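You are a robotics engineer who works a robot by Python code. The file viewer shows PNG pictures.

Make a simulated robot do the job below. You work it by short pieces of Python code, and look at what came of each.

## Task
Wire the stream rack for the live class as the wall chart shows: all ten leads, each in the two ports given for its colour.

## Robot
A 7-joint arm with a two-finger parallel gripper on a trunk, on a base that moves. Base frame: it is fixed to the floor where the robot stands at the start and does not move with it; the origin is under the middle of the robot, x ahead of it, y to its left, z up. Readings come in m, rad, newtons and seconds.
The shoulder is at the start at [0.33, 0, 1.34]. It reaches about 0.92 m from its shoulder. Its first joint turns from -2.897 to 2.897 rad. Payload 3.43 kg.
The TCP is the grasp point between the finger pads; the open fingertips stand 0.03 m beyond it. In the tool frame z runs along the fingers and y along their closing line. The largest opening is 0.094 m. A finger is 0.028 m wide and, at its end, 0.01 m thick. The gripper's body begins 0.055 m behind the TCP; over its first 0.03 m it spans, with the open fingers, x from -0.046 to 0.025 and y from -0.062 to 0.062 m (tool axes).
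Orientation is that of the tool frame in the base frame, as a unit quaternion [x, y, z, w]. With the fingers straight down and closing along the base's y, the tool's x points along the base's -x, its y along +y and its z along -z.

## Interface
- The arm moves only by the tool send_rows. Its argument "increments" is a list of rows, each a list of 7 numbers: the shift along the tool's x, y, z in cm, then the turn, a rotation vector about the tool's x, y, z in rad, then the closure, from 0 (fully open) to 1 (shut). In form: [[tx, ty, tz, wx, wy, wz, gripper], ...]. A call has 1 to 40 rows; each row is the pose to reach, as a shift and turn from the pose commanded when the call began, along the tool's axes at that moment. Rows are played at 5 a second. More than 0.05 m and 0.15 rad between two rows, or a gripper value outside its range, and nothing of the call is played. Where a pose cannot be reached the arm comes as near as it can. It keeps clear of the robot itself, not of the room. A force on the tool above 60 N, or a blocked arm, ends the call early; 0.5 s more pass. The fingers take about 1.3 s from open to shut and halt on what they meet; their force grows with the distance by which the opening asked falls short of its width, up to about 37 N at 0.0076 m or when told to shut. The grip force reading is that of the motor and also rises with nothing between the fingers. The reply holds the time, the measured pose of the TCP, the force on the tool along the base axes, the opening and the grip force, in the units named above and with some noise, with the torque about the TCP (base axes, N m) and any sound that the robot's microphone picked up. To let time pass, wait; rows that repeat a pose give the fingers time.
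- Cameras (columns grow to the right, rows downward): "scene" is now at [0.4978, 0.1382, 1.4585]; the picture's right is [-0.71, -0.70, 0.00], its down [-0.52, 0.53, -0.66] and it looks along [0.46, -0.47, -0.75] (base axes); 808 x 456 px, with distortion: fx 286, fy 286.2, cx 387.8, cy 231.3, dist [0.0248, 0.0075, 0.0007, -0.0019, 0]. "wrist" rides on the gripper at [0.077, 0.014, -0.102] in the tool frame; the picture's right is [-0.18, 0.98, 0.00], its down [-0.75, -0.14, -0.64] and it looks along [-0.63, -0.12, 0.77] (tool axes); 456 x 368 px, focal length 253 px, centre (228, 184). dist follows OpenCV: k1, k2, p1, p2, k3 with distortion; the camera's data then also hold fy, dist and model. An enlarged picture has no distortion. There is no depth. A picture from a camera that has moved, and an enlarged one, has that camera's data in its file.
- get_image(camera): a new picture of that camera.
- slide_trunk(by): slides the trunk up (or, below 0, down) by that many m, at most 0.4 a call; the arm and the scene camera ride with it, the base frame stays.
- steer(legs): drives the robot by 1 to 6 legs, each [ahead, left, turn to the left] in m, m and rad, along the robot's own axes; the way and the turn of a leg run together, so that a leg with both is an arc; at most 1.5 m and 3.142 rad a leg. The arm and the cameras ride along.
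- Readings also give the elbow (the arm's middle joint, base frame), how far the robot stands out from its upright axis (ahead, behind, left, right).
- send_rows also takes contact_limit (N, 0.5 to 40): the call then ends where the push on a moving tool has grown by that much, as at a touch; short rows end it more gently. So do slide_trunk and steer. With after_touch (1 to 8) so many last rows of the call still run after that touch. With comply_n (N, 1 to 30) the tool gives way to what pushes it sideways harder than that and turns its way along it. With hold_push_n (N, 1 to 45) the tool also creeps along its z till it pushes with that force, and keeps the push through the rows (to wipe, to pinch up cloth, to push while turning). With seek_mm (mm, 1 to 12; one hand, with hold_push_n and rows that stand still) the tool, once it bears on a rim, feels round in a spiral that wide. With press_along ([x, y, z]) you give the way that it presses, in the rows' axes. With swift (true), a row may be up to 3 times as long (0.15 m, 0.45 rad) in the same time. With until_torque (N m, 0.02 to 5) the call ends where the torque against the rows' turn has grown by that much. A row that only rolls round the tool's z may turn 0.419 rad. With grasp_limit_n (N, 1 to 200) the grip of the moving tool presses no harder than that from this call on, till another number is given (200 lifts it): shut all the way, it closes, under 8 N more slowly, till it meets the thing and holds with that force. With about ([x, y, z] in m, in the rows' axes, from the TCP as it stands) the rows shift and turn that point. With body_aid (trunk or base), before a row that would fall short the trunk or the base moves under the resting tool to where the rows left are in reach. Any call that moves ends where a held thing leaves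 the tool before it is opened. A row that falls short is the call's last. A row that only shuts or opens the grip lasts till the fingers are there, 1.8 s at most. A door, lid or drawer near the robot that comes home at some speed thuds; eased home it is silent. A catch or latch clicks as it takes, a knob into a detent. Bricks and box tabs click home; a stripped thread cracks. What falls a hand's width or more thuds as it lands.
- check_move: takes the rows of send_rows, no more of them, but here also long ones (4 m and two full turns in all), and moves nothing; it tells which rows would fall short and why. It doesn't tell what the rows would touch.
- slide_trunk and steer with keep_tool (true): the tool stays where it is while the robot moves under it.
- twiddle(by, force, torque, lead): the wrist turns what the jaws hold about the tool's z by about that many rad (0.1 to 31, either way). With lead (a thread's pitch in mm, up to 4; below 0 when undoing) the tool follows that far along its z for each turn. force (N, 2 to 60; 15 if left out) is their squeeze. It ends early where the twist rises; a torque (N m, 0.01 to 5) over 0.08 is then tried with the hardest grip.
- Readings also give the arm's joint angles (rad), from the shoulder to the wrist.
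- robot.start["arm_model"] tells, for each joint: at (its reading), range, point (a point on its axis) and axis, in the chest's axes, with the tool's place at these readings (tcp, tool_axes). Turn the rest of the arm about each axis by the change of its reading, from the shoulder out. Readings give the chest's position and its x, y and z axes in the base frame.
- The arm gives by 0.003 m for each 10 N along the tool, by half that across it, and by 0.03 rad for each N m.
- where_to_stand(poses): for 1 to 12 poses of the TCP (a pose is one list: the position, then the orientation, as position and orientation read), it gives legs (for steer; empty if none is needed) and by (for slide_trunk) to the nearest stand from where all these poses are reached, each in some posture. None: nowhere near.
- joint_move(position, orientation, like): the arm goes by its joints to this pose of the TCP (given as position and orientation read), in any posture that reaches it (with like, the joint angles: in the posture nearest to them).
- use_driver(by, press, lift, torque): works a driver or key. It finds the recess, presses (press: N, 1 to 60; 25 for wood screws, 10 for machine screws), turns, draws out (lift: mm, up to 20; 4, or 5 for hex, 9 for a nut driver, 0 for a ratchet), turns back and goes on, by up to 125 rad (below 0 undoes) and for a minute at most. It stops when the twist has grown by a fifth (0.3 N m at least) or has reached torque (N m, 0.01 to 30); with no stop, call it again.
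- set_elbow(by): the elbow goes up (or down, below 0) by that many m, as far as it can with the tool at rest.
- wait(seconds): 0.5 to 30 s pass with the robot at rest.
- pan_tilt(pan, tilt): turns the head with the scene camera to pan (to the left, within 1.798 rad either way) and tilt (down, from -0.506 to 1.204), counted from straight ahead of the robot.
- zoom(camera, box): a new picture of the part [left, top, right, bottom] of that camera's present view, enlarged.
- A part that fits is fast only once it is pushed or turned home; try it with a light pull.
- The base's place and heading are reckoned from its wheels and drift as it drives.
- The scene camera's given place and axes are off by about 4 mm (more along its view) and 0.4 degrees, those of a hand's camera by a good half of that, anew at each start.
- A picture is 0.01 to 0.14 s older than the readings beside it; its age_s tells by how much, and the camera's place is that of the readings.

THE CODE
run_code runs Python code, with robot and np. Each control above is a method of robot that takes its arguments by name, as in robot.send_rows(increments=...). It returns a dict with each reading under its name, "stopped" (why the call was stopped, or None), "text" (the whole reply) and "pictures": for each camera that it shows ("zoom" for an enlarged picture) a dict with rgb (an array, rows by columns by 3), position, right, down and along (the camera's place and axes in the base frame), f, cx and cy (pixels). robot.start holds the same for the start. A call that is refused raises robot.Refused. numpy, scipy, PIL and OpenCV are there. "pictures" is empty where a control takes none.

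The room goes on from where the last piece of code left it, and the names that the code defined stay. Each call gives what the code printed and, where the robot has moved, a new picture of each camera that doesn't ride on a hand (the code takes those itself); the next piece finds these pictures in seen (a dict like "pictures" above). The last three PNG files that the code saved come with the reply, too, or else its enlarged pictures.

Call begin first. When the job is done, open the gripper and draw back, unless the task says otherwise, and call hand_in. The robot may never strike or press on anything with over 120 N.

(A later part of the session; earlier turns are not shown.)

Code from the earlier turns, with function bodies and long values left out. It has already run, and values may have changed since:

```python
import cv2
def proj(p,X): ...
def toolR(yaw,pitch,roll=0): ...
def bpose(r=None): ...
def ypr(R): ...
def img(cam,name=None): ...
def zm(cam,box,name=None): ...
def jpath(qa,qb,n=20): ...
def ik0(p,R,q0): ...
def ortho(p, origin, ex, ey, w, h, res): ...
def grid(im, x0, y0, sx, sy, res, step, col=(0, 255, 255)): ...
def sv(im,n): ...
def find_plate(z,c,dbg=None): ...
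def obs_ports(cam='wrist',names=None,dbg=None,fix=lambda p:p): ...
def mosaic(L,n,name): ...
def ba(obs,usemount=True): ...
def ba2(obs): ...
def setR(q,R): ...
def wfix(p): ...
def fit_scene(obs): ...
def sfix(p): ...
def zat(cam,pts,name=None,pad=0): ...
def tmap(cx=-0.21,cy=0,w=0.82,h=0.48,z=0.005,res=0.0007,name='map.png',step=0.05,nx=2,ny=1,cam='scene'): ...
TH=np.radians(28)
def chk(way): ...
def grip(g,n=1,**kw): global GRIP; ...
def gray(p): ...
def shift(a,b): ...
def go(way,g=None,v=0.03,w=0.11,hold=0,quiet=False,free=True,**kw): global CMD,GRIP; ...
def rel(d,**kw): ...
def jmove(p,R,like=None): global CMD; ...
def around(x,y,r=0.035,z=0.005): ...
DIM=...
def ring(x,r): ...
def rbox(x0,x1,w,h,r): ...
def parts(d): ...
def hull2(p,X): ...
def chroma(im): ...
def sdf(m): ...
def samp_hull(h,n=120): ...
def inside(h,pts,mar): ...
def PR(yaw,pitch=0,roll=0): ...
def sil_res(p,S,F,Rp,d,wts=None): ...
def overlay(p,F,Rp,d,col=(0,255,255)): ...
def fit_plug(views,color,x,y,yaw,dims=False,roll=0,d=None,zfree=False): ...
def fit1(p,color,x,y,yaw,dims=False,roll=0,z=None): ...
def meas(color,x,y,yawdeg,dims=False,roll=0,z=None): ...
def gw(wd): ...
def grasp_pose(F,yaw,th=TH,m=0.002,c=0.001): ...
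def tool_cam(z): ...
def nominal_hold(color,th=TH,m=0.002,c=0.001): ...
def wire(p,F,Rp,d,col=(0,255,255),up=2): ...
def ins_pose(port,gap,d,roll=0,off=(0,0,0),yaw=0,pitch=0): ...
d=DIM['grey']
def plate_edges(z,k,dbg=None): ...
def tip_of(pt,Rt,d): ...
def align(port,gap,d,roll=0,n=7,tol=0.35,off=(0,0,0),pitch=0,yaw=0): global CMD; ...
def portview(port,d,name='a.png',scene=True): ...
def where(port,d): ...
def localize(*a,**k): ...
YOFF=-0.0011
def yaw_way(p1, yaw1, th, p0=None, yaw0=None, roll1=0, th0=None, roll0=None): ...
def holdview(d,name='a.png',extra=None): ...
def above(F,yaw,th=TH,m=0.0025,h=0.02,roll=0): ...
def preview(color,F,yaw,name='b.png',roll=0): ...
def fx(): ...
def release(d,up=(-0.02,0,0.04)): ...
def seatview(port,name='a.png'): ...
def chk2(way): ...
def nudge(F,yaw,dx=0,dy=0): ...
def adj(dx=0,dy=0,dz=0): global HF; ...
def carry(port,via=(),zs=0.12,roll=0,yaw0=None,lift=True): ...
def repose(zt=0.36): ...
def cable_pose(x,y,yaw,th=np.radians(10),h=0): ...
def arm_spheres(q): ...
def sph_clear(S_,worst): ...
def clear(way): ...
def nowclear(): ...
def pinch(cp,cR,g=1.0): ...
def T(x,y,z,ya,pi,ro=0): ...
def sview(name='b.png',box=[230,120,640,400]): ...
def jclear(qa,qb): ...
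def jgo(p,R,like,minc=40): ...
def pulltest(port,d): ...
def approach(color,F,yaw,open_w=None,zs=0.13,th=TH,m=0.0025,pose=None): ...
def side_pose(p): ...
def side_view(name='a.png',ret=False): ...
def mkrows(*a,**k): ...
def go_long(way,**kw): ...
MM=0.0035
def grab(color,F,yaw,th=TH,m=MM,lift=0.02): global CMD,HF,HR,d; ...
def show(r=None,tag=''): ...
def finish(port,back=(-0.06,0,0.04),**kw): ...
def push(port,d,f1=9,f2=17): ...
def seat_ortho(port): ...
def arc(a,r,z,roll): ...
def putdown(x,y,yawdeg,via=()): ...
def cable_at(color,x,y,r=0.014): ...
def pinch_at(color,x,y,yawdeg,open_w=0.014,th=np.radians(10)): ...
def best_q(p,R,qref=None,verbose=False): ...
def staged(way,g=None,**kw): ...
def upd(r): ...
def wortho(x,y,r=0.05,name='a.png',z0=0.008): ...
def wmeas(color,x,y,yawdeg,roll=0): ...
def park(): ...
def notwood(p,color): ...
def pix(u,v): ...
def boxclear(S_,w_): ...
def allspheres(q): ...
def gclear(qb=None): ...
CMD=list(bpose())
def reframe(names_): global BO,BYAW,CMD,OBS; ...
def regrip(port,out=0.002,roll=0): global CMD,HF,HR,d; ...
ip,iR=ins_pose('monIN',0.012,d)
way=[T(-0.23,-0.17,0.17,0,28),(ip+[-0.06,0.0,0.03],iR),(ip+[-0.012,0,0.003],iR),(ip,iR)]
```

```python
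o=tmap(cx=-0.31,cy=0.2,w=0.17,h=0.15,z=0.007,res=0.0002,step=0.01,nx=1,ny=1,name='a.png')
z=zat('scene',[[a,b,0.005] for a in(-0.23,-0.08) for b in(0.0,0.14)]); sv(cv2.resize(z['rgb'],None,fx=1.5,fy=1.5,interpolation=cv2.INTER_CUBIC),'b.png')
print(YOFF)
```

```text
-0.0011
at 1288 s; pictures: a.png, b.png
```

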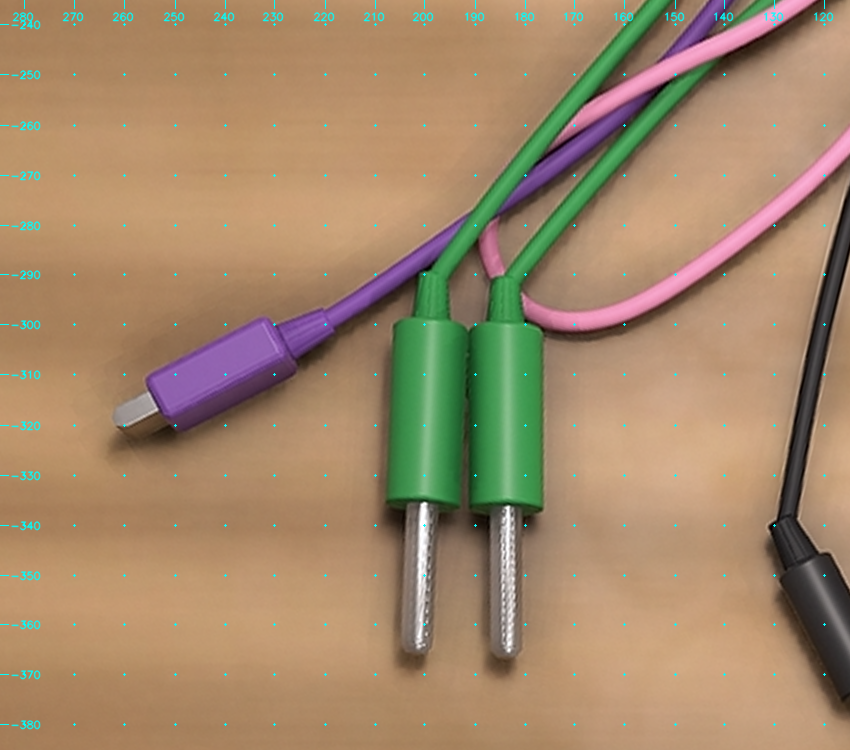

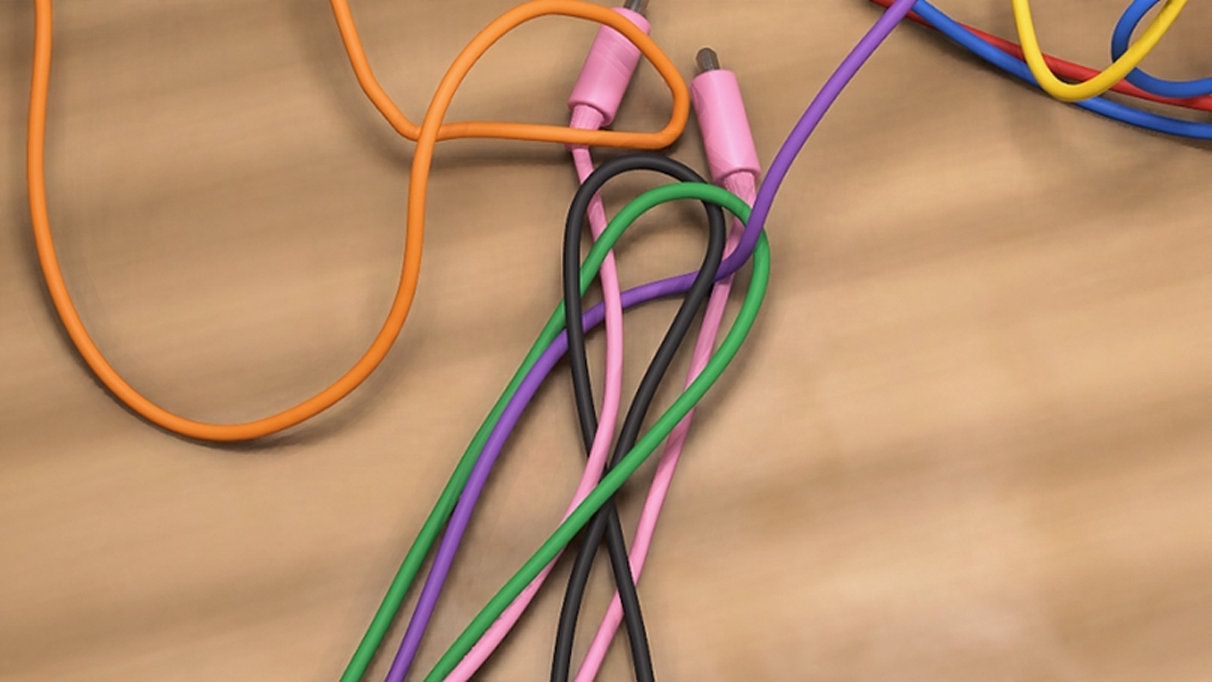

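```python
th=np.radians(5); ya=np.radians(-2)
Rp_=toolR(ya,th); low=0.03*np.cos(th)+0.014*np.sin(th)
cp=np.array([-0.354,0.2012,0])-Rp_@[0,YOFF,0.03]; cp[2]=low
if approach('green',None,ya,open_w=0.008,pose=(cp+[0,0,0.018],Rp_)):
    z=zat('wrist',around(-0.35,0.195,0.03,0.007)); im=z['rgb'].copy()
    for P_ in ([-0.366,0.2015,0.0072],[-0.336,0.2005,0.0072],[-0.366,0.1838,0.0072],[-0.337,0.184,0.0072]):
        u,v=proj(z,P_); cv2.circle(im,(int(u),int(v)),3,(255,0,255),-1)
    sv(cv2.resize(im[::-1,::-1],None,fx=2,fy=2,interpolation=cv2.INTER_CUBIC),'a.png')
```

```text
jgo [ 0.32  1.12 -2.08  2.21  0.83 -1.52  2.06] 0.0 {'table': 90, 'wall': 109, 'rack': 168, 'ymin': -487}
 t 1291.8 p [-356.8  202.9  131. ] ypr [-2.  5. -0.] F [ 0.2 -0.6  0.8] w 0.0279 elb [-0.33 -0.13  0.37] q7 2.0 
chk: every row is in reach {'table': 91, 'wall': 109, 'rack': 315, 'atable': 195, 'awall': 124, 'arack': 258}
 t 1293.7 p [-355.9  201.1   49.8] ypr [-2.  5. -0.] F [ 0.3  0.  -0.1] w 0.0074 elb [-0.35 -0.13  0.34] q7 2.0
at 1294 s; pictures: scene, a.png
```

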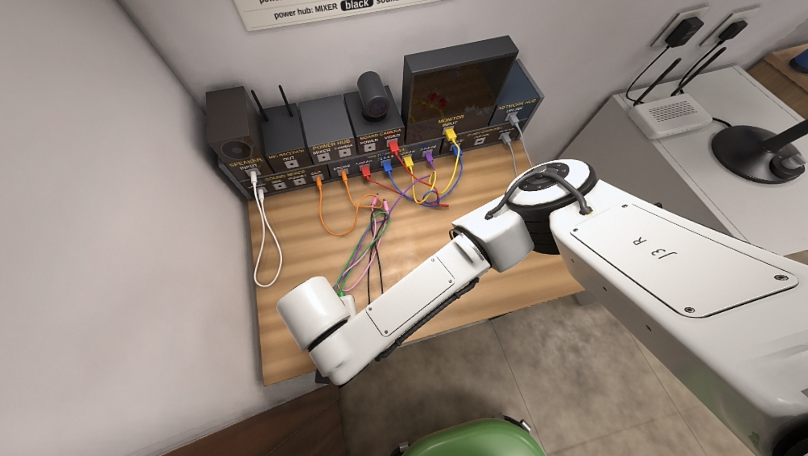

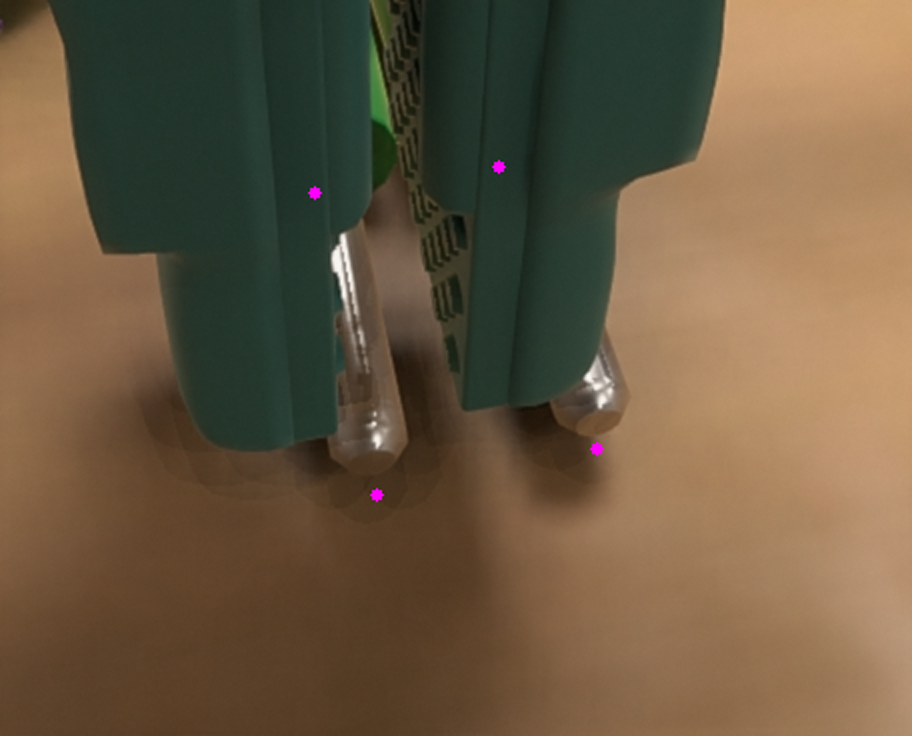

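```python
r=go([(cp+[0.001,0.0,0.0015],Rp_)],v=0.0008,contact_limit=2.5)
z=zat('wrist',around(-0.35,0.195,0.03,0.007)); sv(cv2.resize(z['rgb'][::-1,::-1],None,fx=2,fy=2,interpolation=cv2.INTER_CUBIC),'a.png')
print(cp)
```

```text
t 1298.3 p [-355.3  203.5   32.8] ypr [-2.  5. -0.] F [ 0.3  0.2 -1.1] w 0.0074 elb [-0.35 -0.12  0.33] q7 2.0 
[-0.3566  0.2024  0.0311]
at 1298 s; pictures: scene, a.png
```

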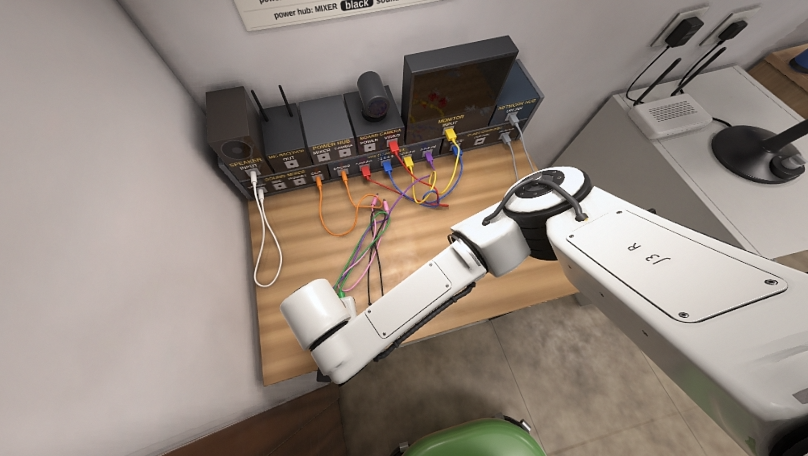

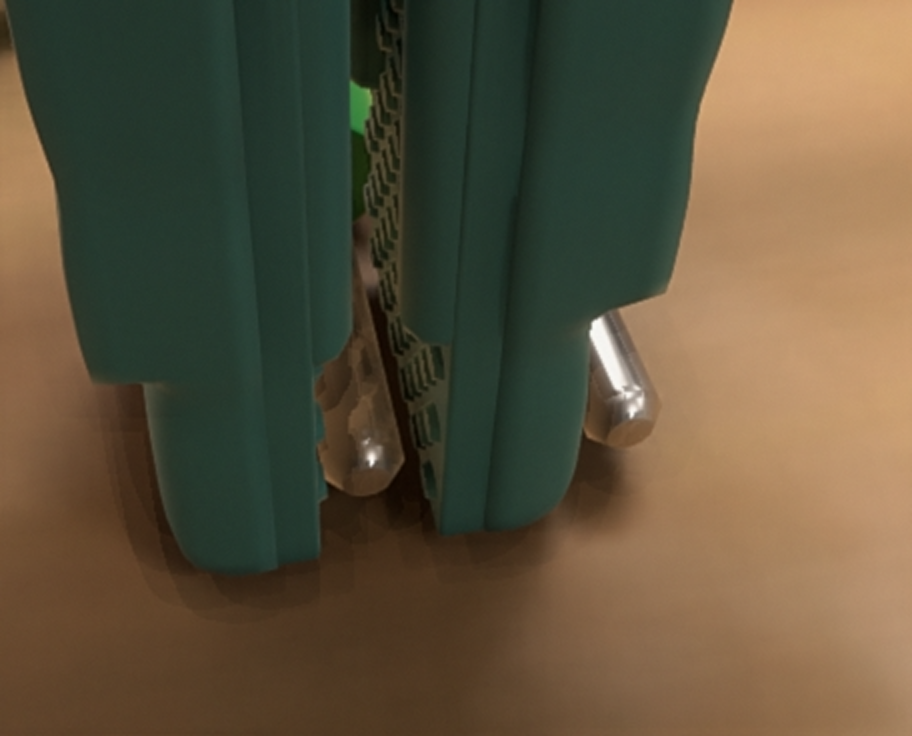

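```python
grip(1.0)
p0,R0=CMD[0].copy(),CMD[1].copy()
R1=toolR(np.radians(-62),th); p1=np.array([-0.262,0.262,p0[2]])
way=[(p0+[0,0.004,0.03],R0),(np.array([-0.31,0.235,p0[2]+0.045]),toolR(np.radians(-32),th)),(p1+[0,0,0.03],R1),(p1+[0,0,0.004],R1)]
if chk2(way) and staged(way,contact_limit=4):
    r=go((p1-[0,0,0.003],R1),v=0.001,contact_limit=2.2)
    sv(img('wrist')['rgb'][::-1,::-1],'a.png')
```

```text
t 1299.3 p [-355.1  203.4   33.2] ypr [-2.  5. -0.] F [-0.1  0.  -0.2] w 0.0048 elb [-0.35 -0.13  0.33] q7 2.0 
chk: every row is in reach {'table': 78, 'wall': 8, 'rack': 197, 'atable': 184, 'awall': 65, 'arack': 204}
 t 1307.8 p [-262.7  262.4   36.8] ypr [-62.   5.  -0.] F [ 0.6 -0.2 -0.4] w 0.0048 elb [-0.37 -0.05  0.3 ] q7 2.6 
{'table': 185, 'wall': 48, 'rack': 211}
 t 1309.8 p [-261.4  262.9   32.2] ypr [-62.   5.  -0.] F [-0.6  0.5  1.4] w 0.0048 elb [-0.37 -0.04  0.3 ] q7 2.6 STOP
at 1310 s; pictures: scene, a.png
```

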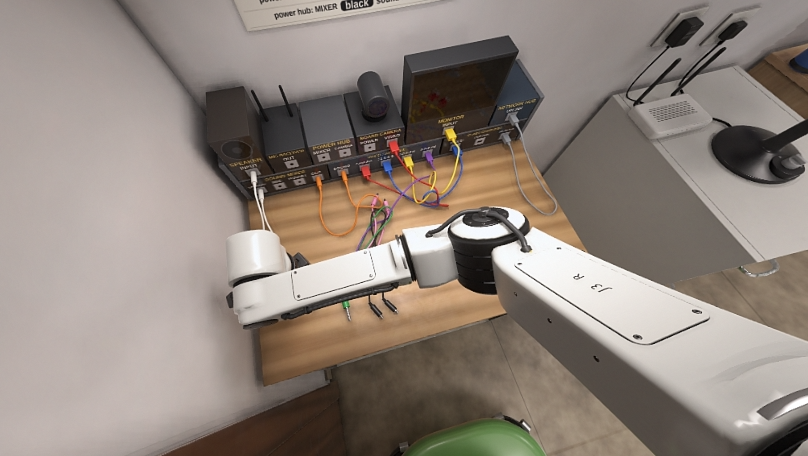

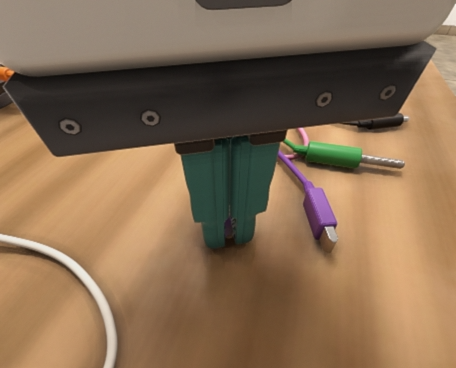

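```python
grip(gw(0.02))
go((CMD[0]+[0,-0.003,0.03],CMD[1]),v=0.008,contact_limit=4,quiet=True)
staged([T(-0.26,0.18,0.15,-40,10),T(-0.25,0.05,0.2,-10,20)],contact_limit=5)
park(); robot.wait(seconds=2); tmap(res=0.0009)
```

```text
t 1310.5 p [-263.1  262.8   32.3] ypr [-62.   5.  -0.] F [ 0.  -0.4  0.7] w 0.0198 elb [-0.37 -0.04  0.3 ] q7 2.6 
 t 1323.3 p [-253.4   49.4  200.8] ypr [-10.  20.   0.] F [-0.7  0.3  0.6] w 0.0198 elb [-0.37 -0.27  0.43] q7 1.9 
{'table': 324, 'wall': 263, 'rack': 300}
jgo [ 1.79  1.4  -1.91  2.09  1.08 -1.23  0.85] 0.0 {'table': 161, 'wall': 256, 'rack': 181, 'ymin': -495}
 t 1326.3 p [-310.1 -420.8  219.9] ypr [-29.  17.  -0.] F [ 0.4  0.2 -0.1] w 0.0198 elb [-0.7  -0.41  0.46] q7 0.9
at 1328 s; pictures: scene, map.png
```

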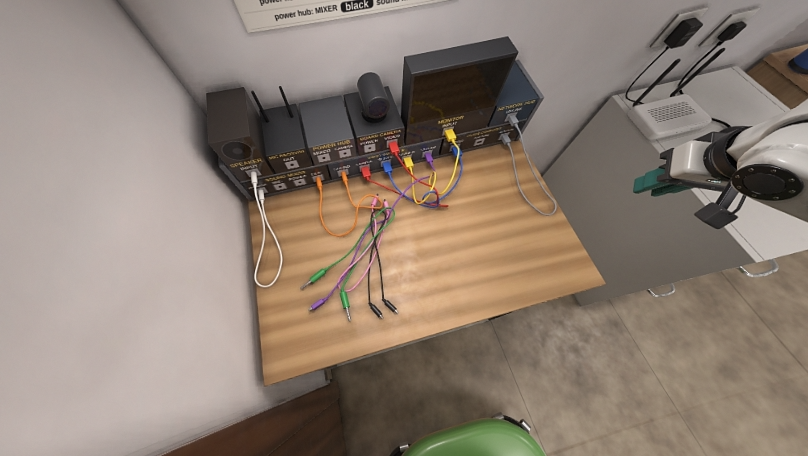

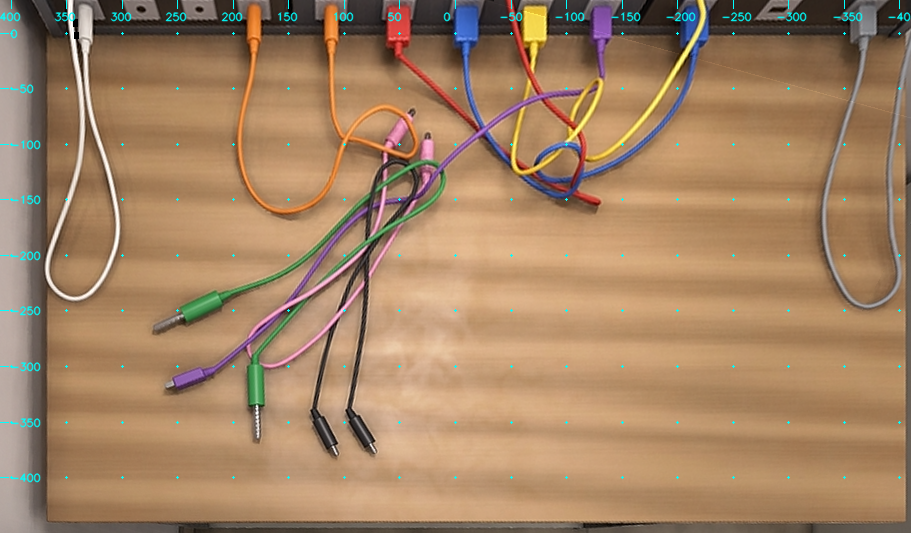

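```python
F,yaw,im0=meas('purple',-315,252,110,roll=np.pi/2)
if approach('purple',F,yaw,open_w=0.022,m=MM):
    pre=preview('purple',F,yaw,None,roll=np.pi/2); sv(np.hstack([cv2.resize(im0,(368,368)),pre]),'a.png')
```

```text
purple [-317.   251.4    8. ] 110.4 err 4.03 
jgo [ 0.48  1.16 -2.04  2.07  1.07 -1.01 -0.27] 0.0 {'table': 92, 'wall': 130, 'rack': 132, 'ymin': -489}
 t 1331.7 p [-307.8  223.7  130.9] ypr [111.  28.   0.] F [ 0.8  0.1 -0.5] w 0.0198 elb [-0.34 -0.2   0.38] q7 -0.3 
chk: every row is in reach {'table': 84, 'wall': 149, 'rack': 218, 'atable': 184, 'awall': 179, 'arack': 221}
 t 1333.4 p [-308.2  222.5   52.7] ypr [110.  28.   0.] F [ 0.2  0.1 -0.1] w 0.0218 elb [-0.36 -0.18  0.35] q7 -0.4
at 1333 s; pictures: scene, a.png
```

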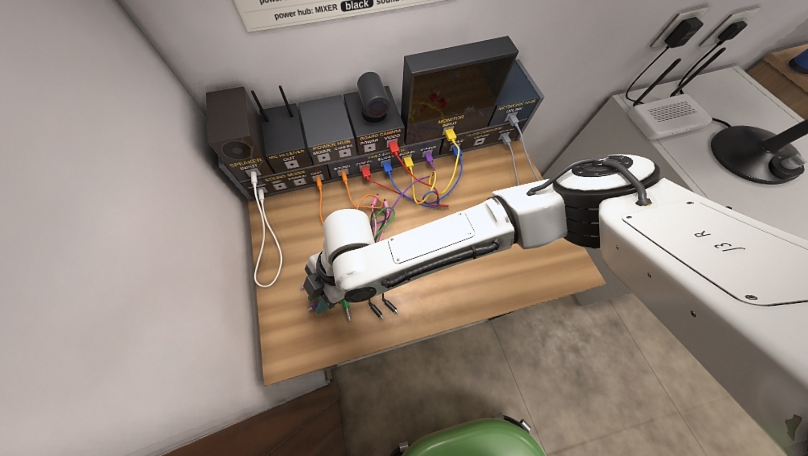

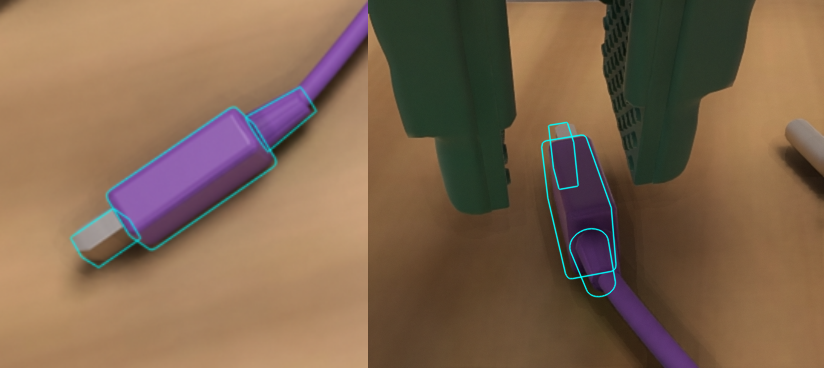

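```python
F3=nudge(F,yaw,0,-0.8); gp,gR=above(F3,yaw,TH,MM,0.003)
r=go((gp,gR),v=0.002,contact_limit=2.5); grip(1.0)
pt,Rt=bpose(); HF=Rt.T@(F3-pt); HR=Rt.T@PR(yaw); d=DIM['usb']; print(HF)
way=[(CMD[0]+[0,0,0.04],CMD[1]),T(-0.35,0.15,0.11,120,28),T(-0.36,0.05,0.12,130,28)]
if chk2(way): staged(way,contact_limit=3)
sv(img('wrist')['rgb'][::-1,::-1],'a.png')
```

```text
t 1335.5 p [-307.3  222.8   36.9] ypr [110.  28.   0.] F [ 0.4 -0.1 -0.2] w 0.0218 elb [-0.36 -0.18  0.34] q7 -0.5 
 t 1336.5 p [-307.3  222.7   36.4] ypr [111.  28.  -0.] F [ 0.1 -0.2 -0.2] w 0.0086 elb [-0.36 -0.18  0.34] q7 -0.5 
[-0.0134 -0.0018  0.0394]
chk: every row is in reach {'table': 73, 'wall': 149, 'rack': 217, 'atable': 173, 'awall': 179, 'arack': 220}
 t 1347.3 p [-361.7   50.5  120.7] ypr [130.  28.  -0.] F [ 0.8 -0.6  0.5] w 0.0086 elb [-0.39 -0.32  0.46] q7 -0.9 
{'table': 244, 'wall': 349, 'rack': 241}
at 1347 s; pictures: scene, a.png
```

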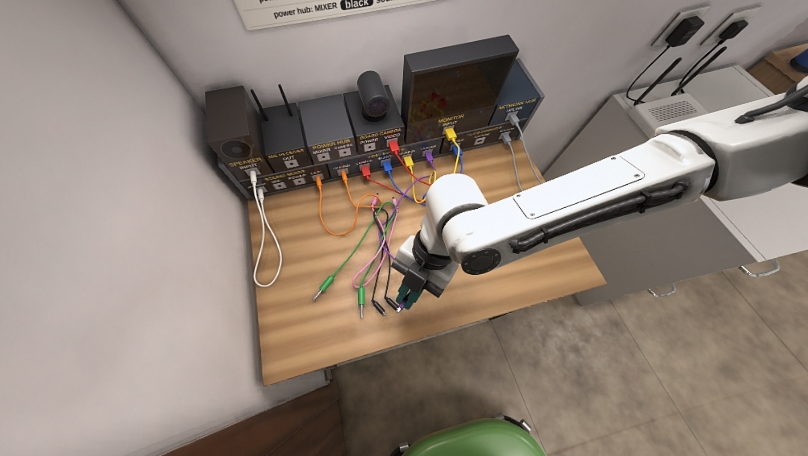

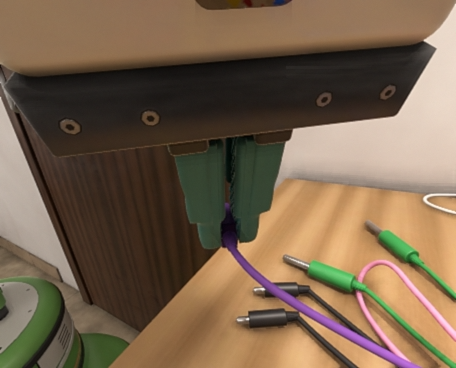

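```python
way=[T(-0.34,-0.05,0.14,110,28),T(-0.33,-0.15,0.15,80,28),T(-0.32,-0.22,0.15,45,28)]
if chk2(way): staged(way,contact_limit=3)
z=zat('scene',[[a,b,0.005] for a in(-0.36,-0.05) for b in(-0.15,0.22)]); sv(cv2.resize(z['rgb'],None,fx=1.6,fy=1.6,interpolation=cv2.INTER_CUBIC),'b.png')
```

```text
chk: every row is in reach {'table': 154, 'wall': 320, 'rack': 243, 'atable': 254, 'awall': 355, 'arack': 251}
 t 1361.4 p [-319.4 -220.4  150.5] ypr [45. 28.  0.] F [-0.4 -0.1 -0.5] w 0.0086 elb [-0.68 -0.41  0.46] q7 -0.1 
{'table': 273, 'wall': 572, 'rack': 330}
at 1361 s; pictures: scene, b.png
```

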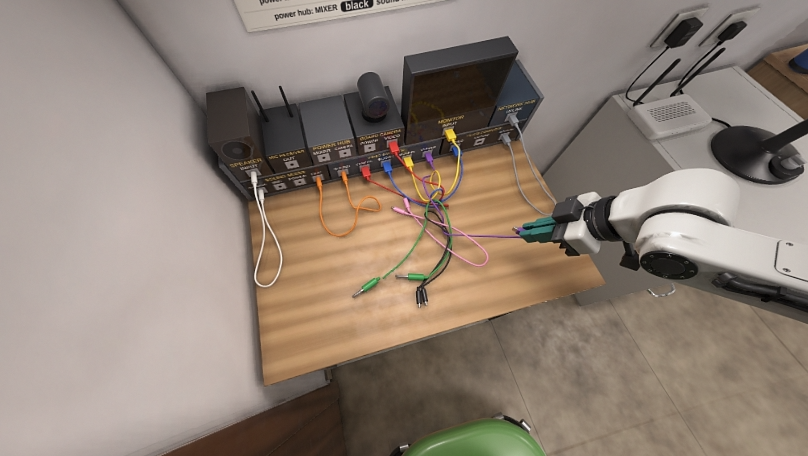

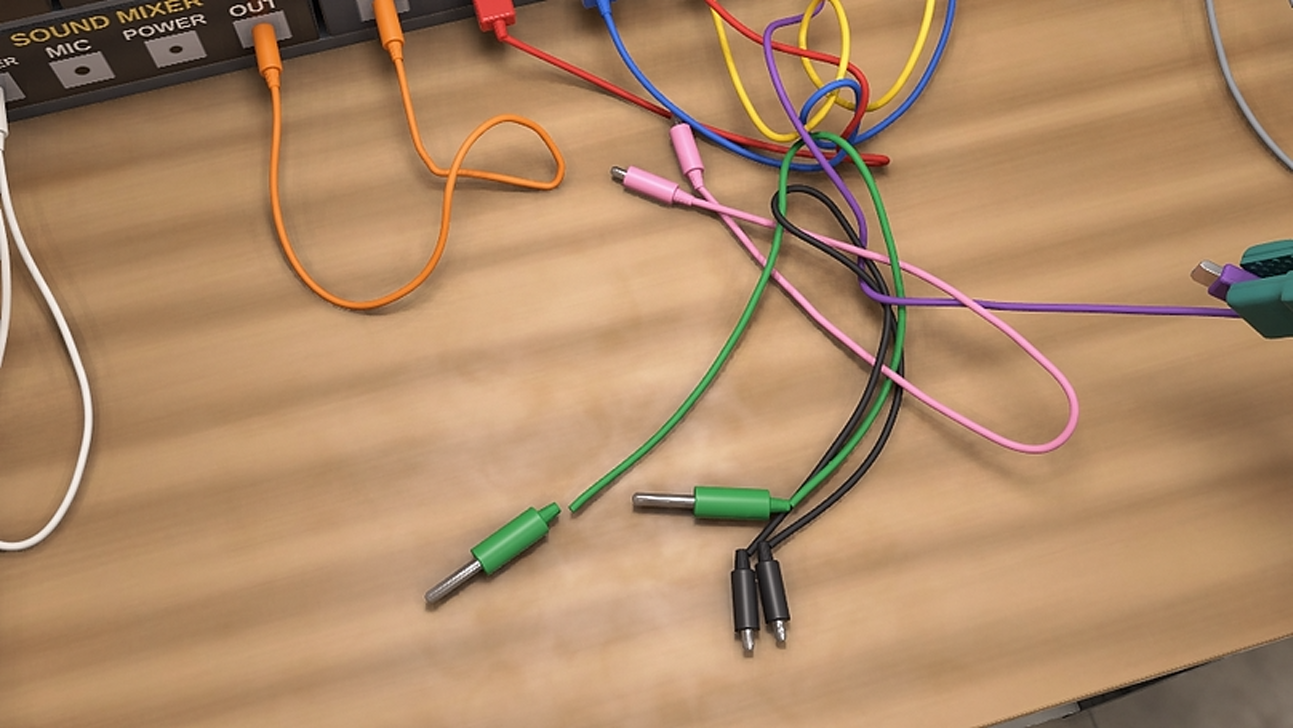

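```python
r=upd(robot.wait(seconds=3)); show(r)
z=zat('scene',[[a,b,0.005] for a in(-0.35,-0.27) for b in(0.03,0.18)]); sv(cv2.resize(z['rgb'],None,fx=1.4,fy=1.4,interpolation=cv2.INTER_CUBIC),'a.png')
z=zat('scene',[[a,b,c] for a in(-0.26,-0.11) for b in(-0.13,0.0) for c in (0,0.05)]); sv(cv2.resize(z['rgb'],None,fx=1.7,fy=1.7,interpolation=cv2.INTER_CUBIC),'b.png')
sv(cv2.resize(img('wrist')['rgb'][::-1,::-1],None,fx=2,fy=2),'c.png')
```

```text
t 1366.8 p [-319.3 -220.4  150. ] ypr [45. 28. -0.] F [ 0.   0.2 -0.3] w 0.0086 elb [-0.68 -0.41  0.46] q7 -0.1
at 1367 s; pictures: scene, a.png, b.png, c.png
```

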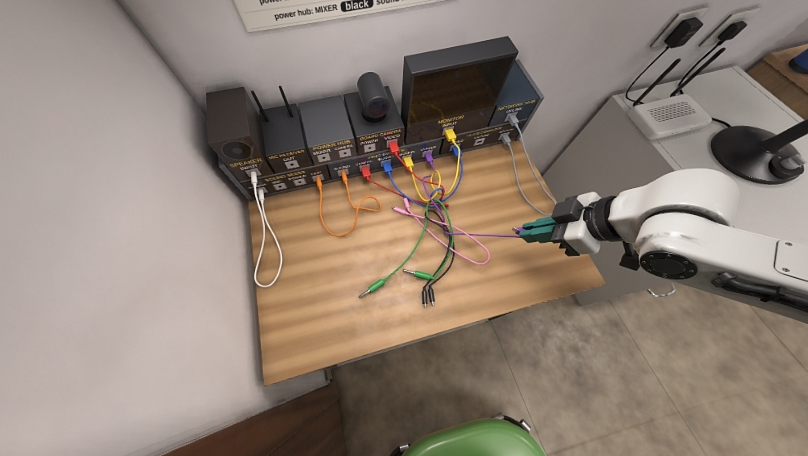

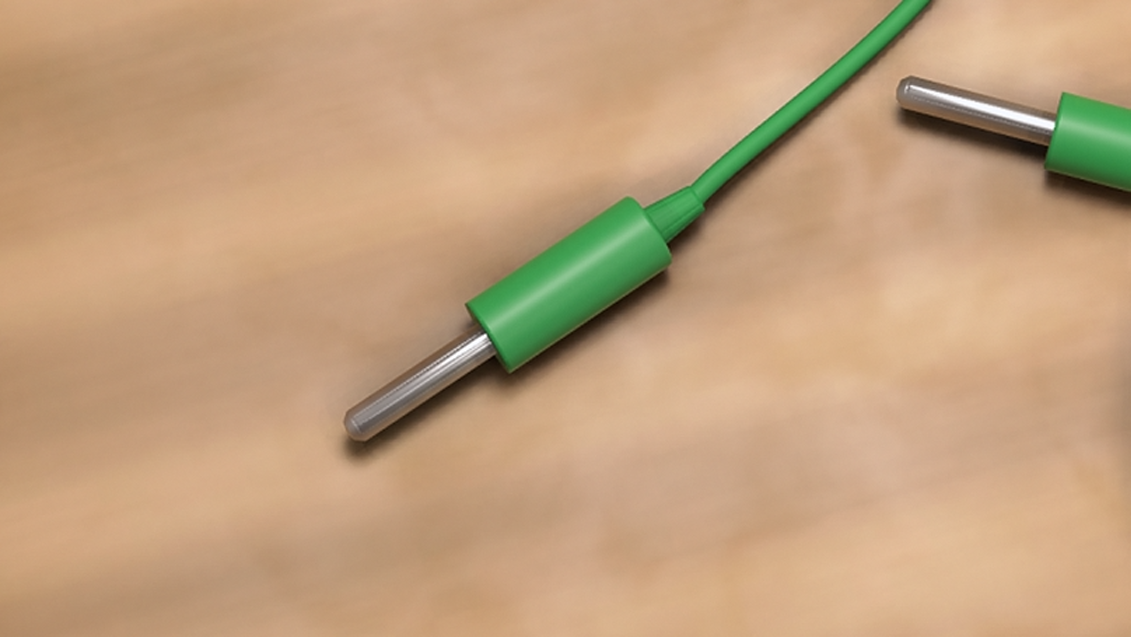

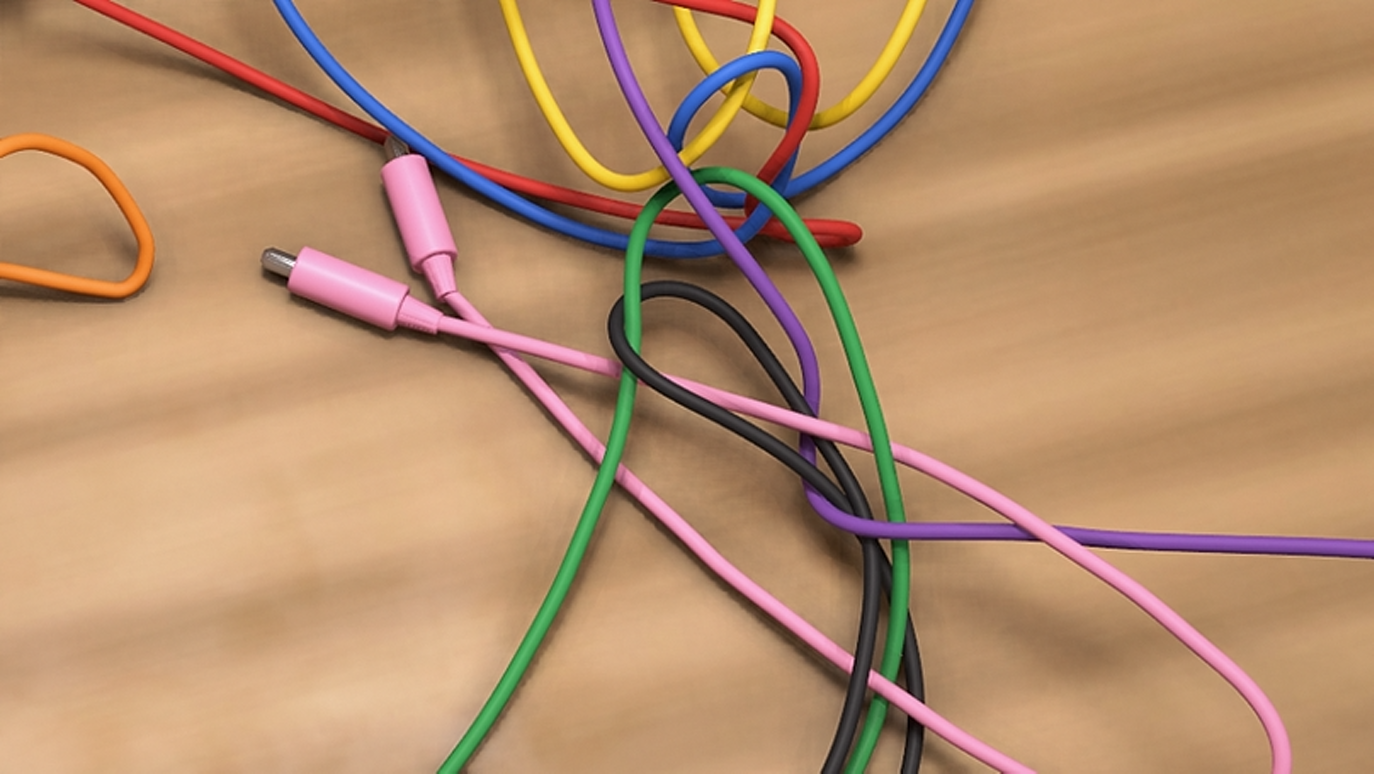

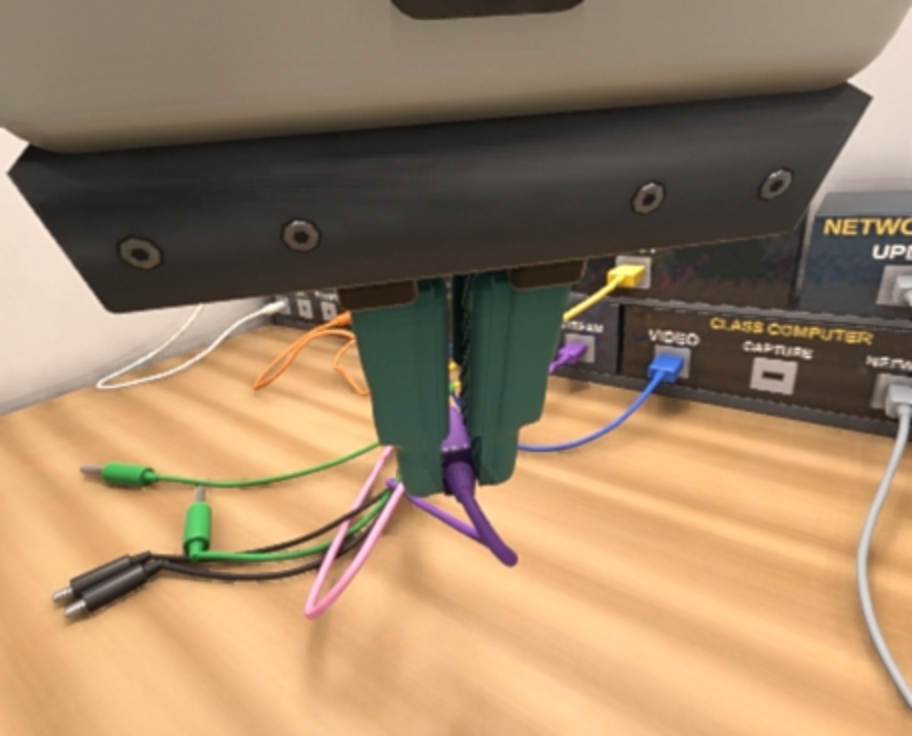

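```python
z=zm('scene',[425,208,475,250]); sv(cv2.resize(z['rgb'],None,fx=1.7,fy=1.7,interpolation=cv2.INTER_CUBIC),'a.png')
```

```text
at 1367 s; pictures: a.png
```

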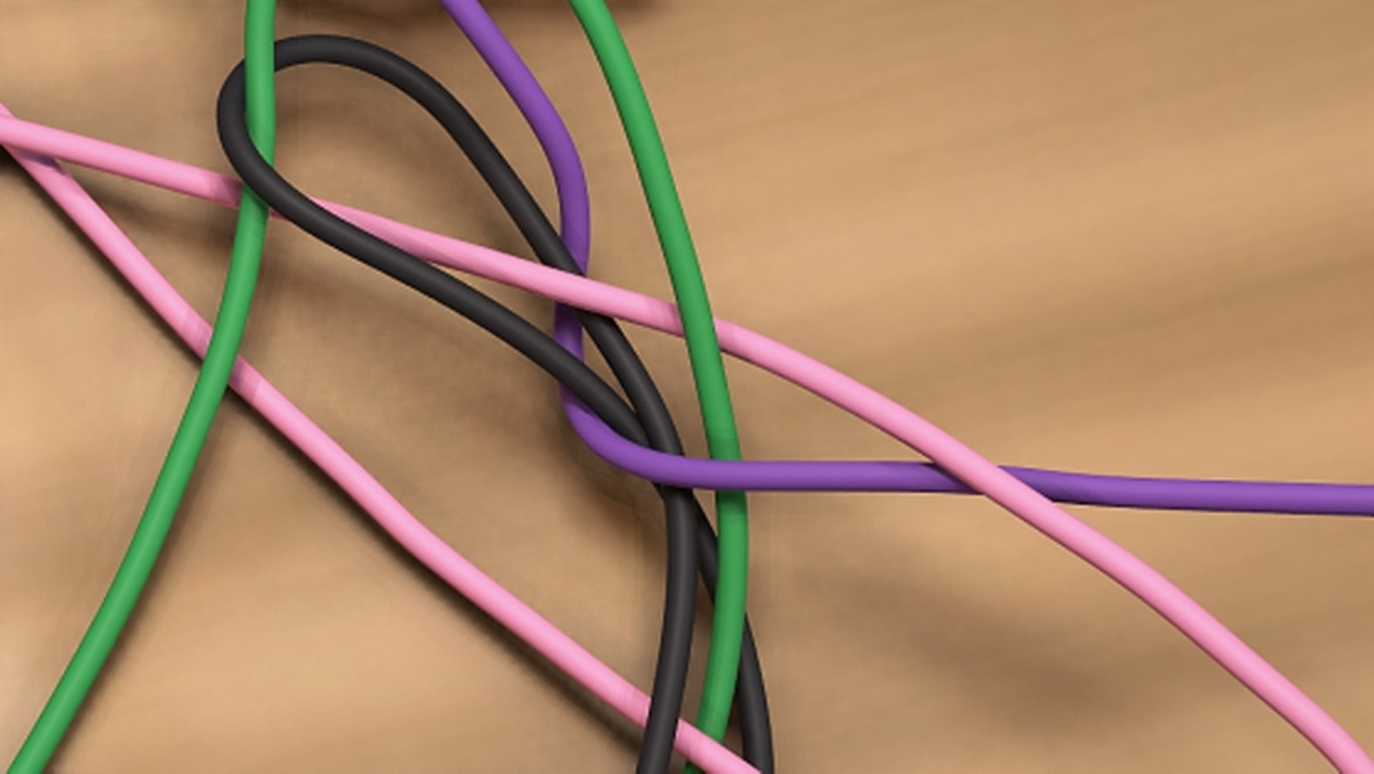

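```python
def rollpose(x,y,yawdeg,phideg,h):
    Rp=PR(np.radians(yawdeg),0,np.radians(phideg)); Rt=Rp@HR.T
    pts=[Rt@[a,b*0.0155,0.03] for a in(-0.014,0.014) for b in(-1,1)]+[Rt@(HF+HR@[a,b*0.0051,c*0.008]) for a in(0,-0.0275) for b in(-1,1) for c in(-1,1)]
    p=np.array([x,y,0])-Rt@HF; p[2]=h-min(q[2] for q in pts); return p,Rt
for phi in (48,-48):
    lp=rollpose(-0.295,-0.315,-55,phi,0.003)
    way=[T(-0.31,-0.26,0.12,-10,28),T(-0.31,-0.285,0.09,-55,28),(lp[0]+[0,0,0.03],lp[1]),lp]
    print(phi,np.round(lp[0],3),chk2(way))
```

```text
chk: every row is in reach {'table': 16, 'wall': 533, 'rack': 264, 'atable': 104, 'awall': 497, 'arack': 298}
48 [-0.329 -0.302  0.037] True
chk: every row is in reach {'table': 17, 'wall': 447, 'rack': 184, 'atable': 69, 'awall': 421, 'arack': 168}
-48 [-0.294 -0.277  0.037] True
at 1367 s; pictures: scene
```

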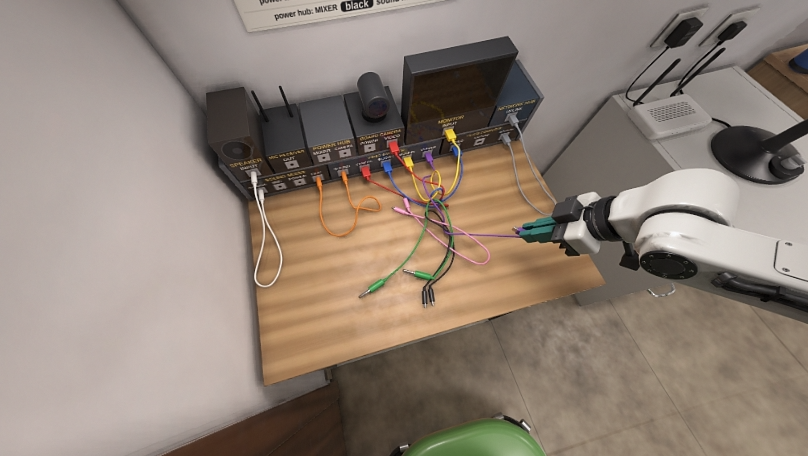

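```python
lp=rollpose(-0.295,-0.315,-55,48,0.0035)
way=[T(-0.31,-0.26,0.12,-10,28),T(-0.31,-0.285,0.09,-55,28),(lp[0]+[0,0,0.03],lp[1])]
if staged(way,contact_limit=3):
    r=go(lp,v=0.003,contact_limit=2.5); print(nowclear())
sv(cv2.resize(img('wrist')['rgb'][::-1,::-1],None,fx=2,fy=2),'c.png')
```

```text
t 1373.5 p [-328.5 -301.7   65.8] ypr [-55.  29.  48.] F [-0.3 -0.4 -0.7] w 0.0086 elb [-0.81 -0.21  0.28] q7 1.1 
{'table': 129, 'wall': 512, 'rack': 437}
 t 1376.0 p [-328.7 -300.5   36.8] ypr [-55.  29.  48.] F [ 0.   0.7 -0.3] w 0.0086 elb [-0.8  -0.2   0.27] q7 1.1 
{'table': 99, 'wall': 508, 'rack': 436}
at 1376 s; pictures: scene, c.png
```

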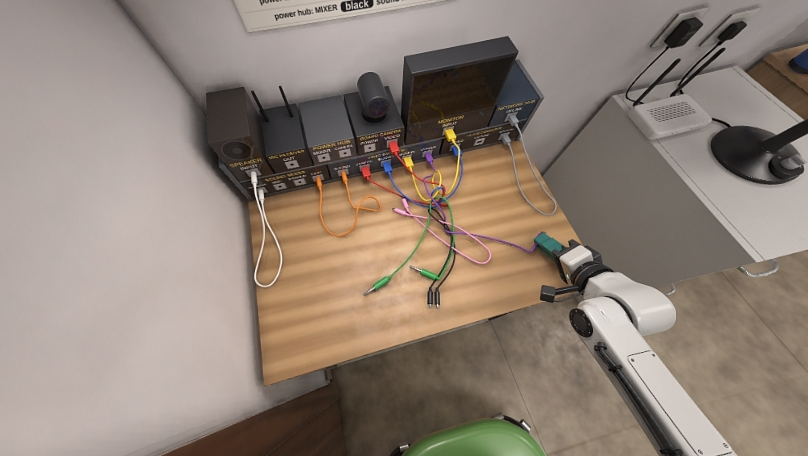

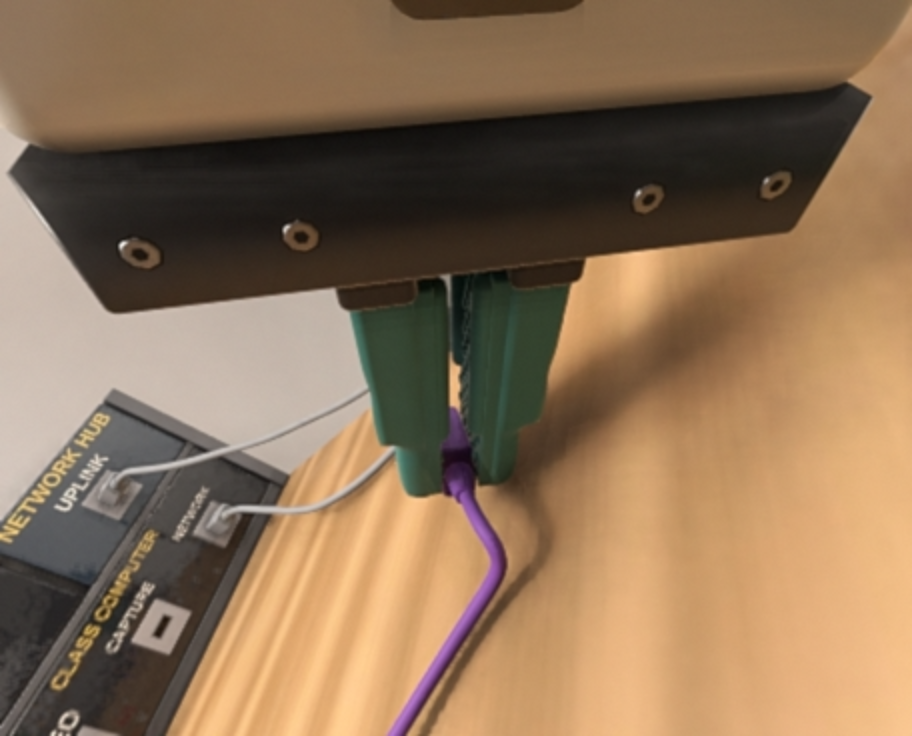

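```python
grip(gw(0.0145)); w0=img('wrist')['rgb'][::-1,::-1]
go((CMD[0]+CMD[1]@[0,0,-0.03],CMD[1]),v=0.002,contact_limit=3,quiet=True); upd(robot.wait(seconds=2)); w1=img('wrist')['rgb'][::-1,::-1]
sv(np.hstack([w0,w1]),'c.png')
```

```text
t 1380.5 p [-328.5 -300.6   36.3] ypr [-55.  29.  48.] F [ 0.2  0.5 -0.1] w 0.0147 elb [-0.8  -0.2   0.27] q7 1.1
at 1386 s; pictures: scene, c.png
```

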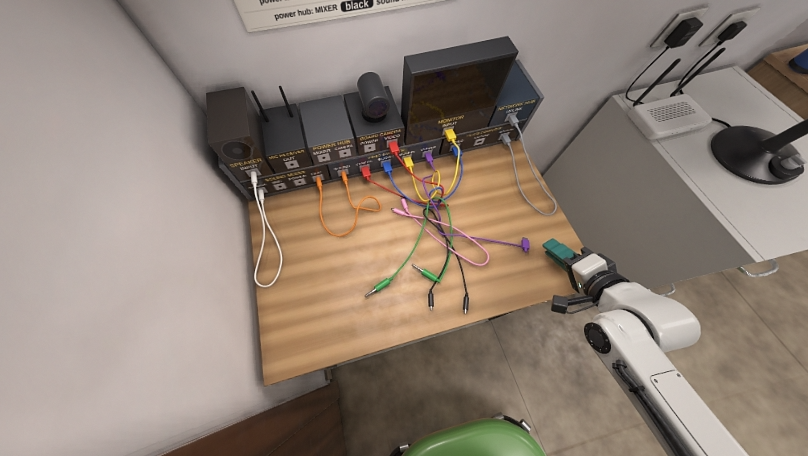

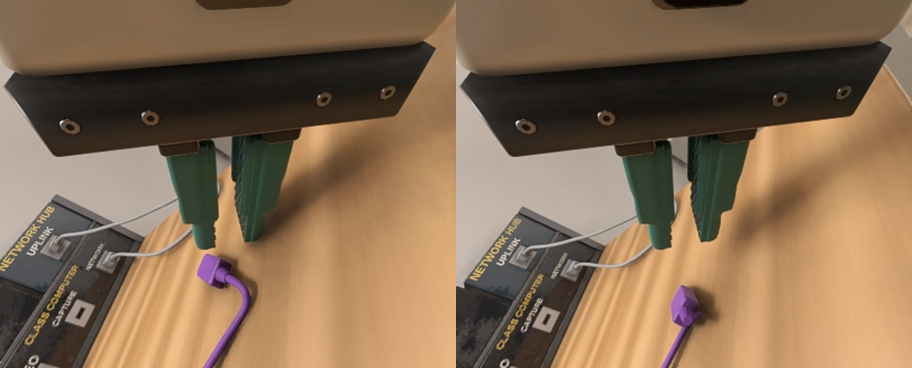

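```python
staged([(CMD[0]+[0,0,0.08],CMD[1]),T(-0.32,-0.38,0.2,-35,20)]); park(); upd(robot.wait(seconds=2)); tmap(res=0.0009)
F,yaw,im0=meas('purple',-275,-275,-5); sv(im0,'a.png')
```

```text
t 1389.2 p [-318.6 -380.5  199. ] ypr [-35.  20.   0.] F [ 0.8 -0.4 -0.1] w 0.0147 elb [-0.71 -0.4   0.45] q7 1.1 
{'table': 323, 'wall': 622, 'rack': 348}
jgo [ 1.79  1.4  -1.91  2.09  1.08 -1.23  0.85] 0.0 {'table': 162, 'wall': 622, 'rack': 281, 'ymin': -493}
 t 1390.1 p [-309.3 -421.6  220.2] ypr [-29.  17.   0.] F [ 0.3  0.4 -0.2] w 0.0147 elb [-0.7  -0.41  0.47] q7 0.9 
purple [-290.9 -280.5    5.1] -29.1 err 1.39
at 1392 s; pictures: scene, map.png, a.png
```

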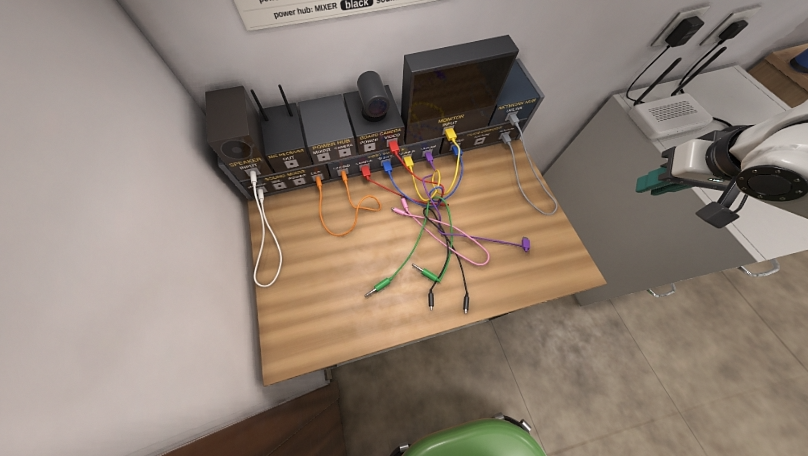

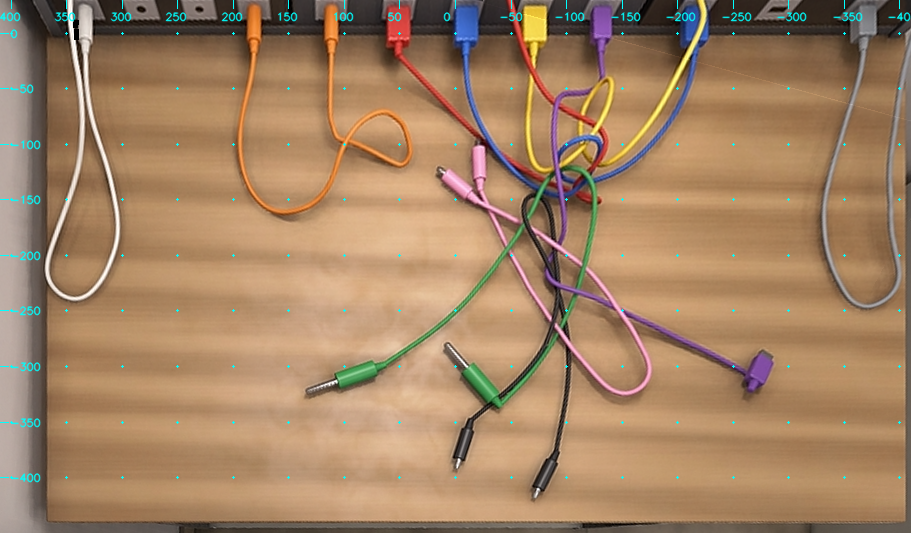

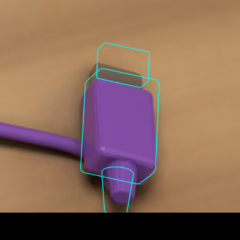

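```python
z=zat('scene',around(-0.305,-0.268,0.03,0.008)); a=cv2.resize(z['rgb'],None,fx=1.3,fy=1.3,interpolation=cv2.INTER_CUBIC); sv(a,'a.png')
go(T(-0.27,-0.30,0.12,-20,20),quiet=True)
z=zat('wrist',around(-0.305,-0.268,0.035,0.008)); sv(cv2.resize(z['rgb'][::-1,::-1],None,fx=2,fy=2,interpolation=cv2.INTER_CUBIC),'b.png')
```

```text
at 1394 s; pictures: scene, a.png, b.png
```

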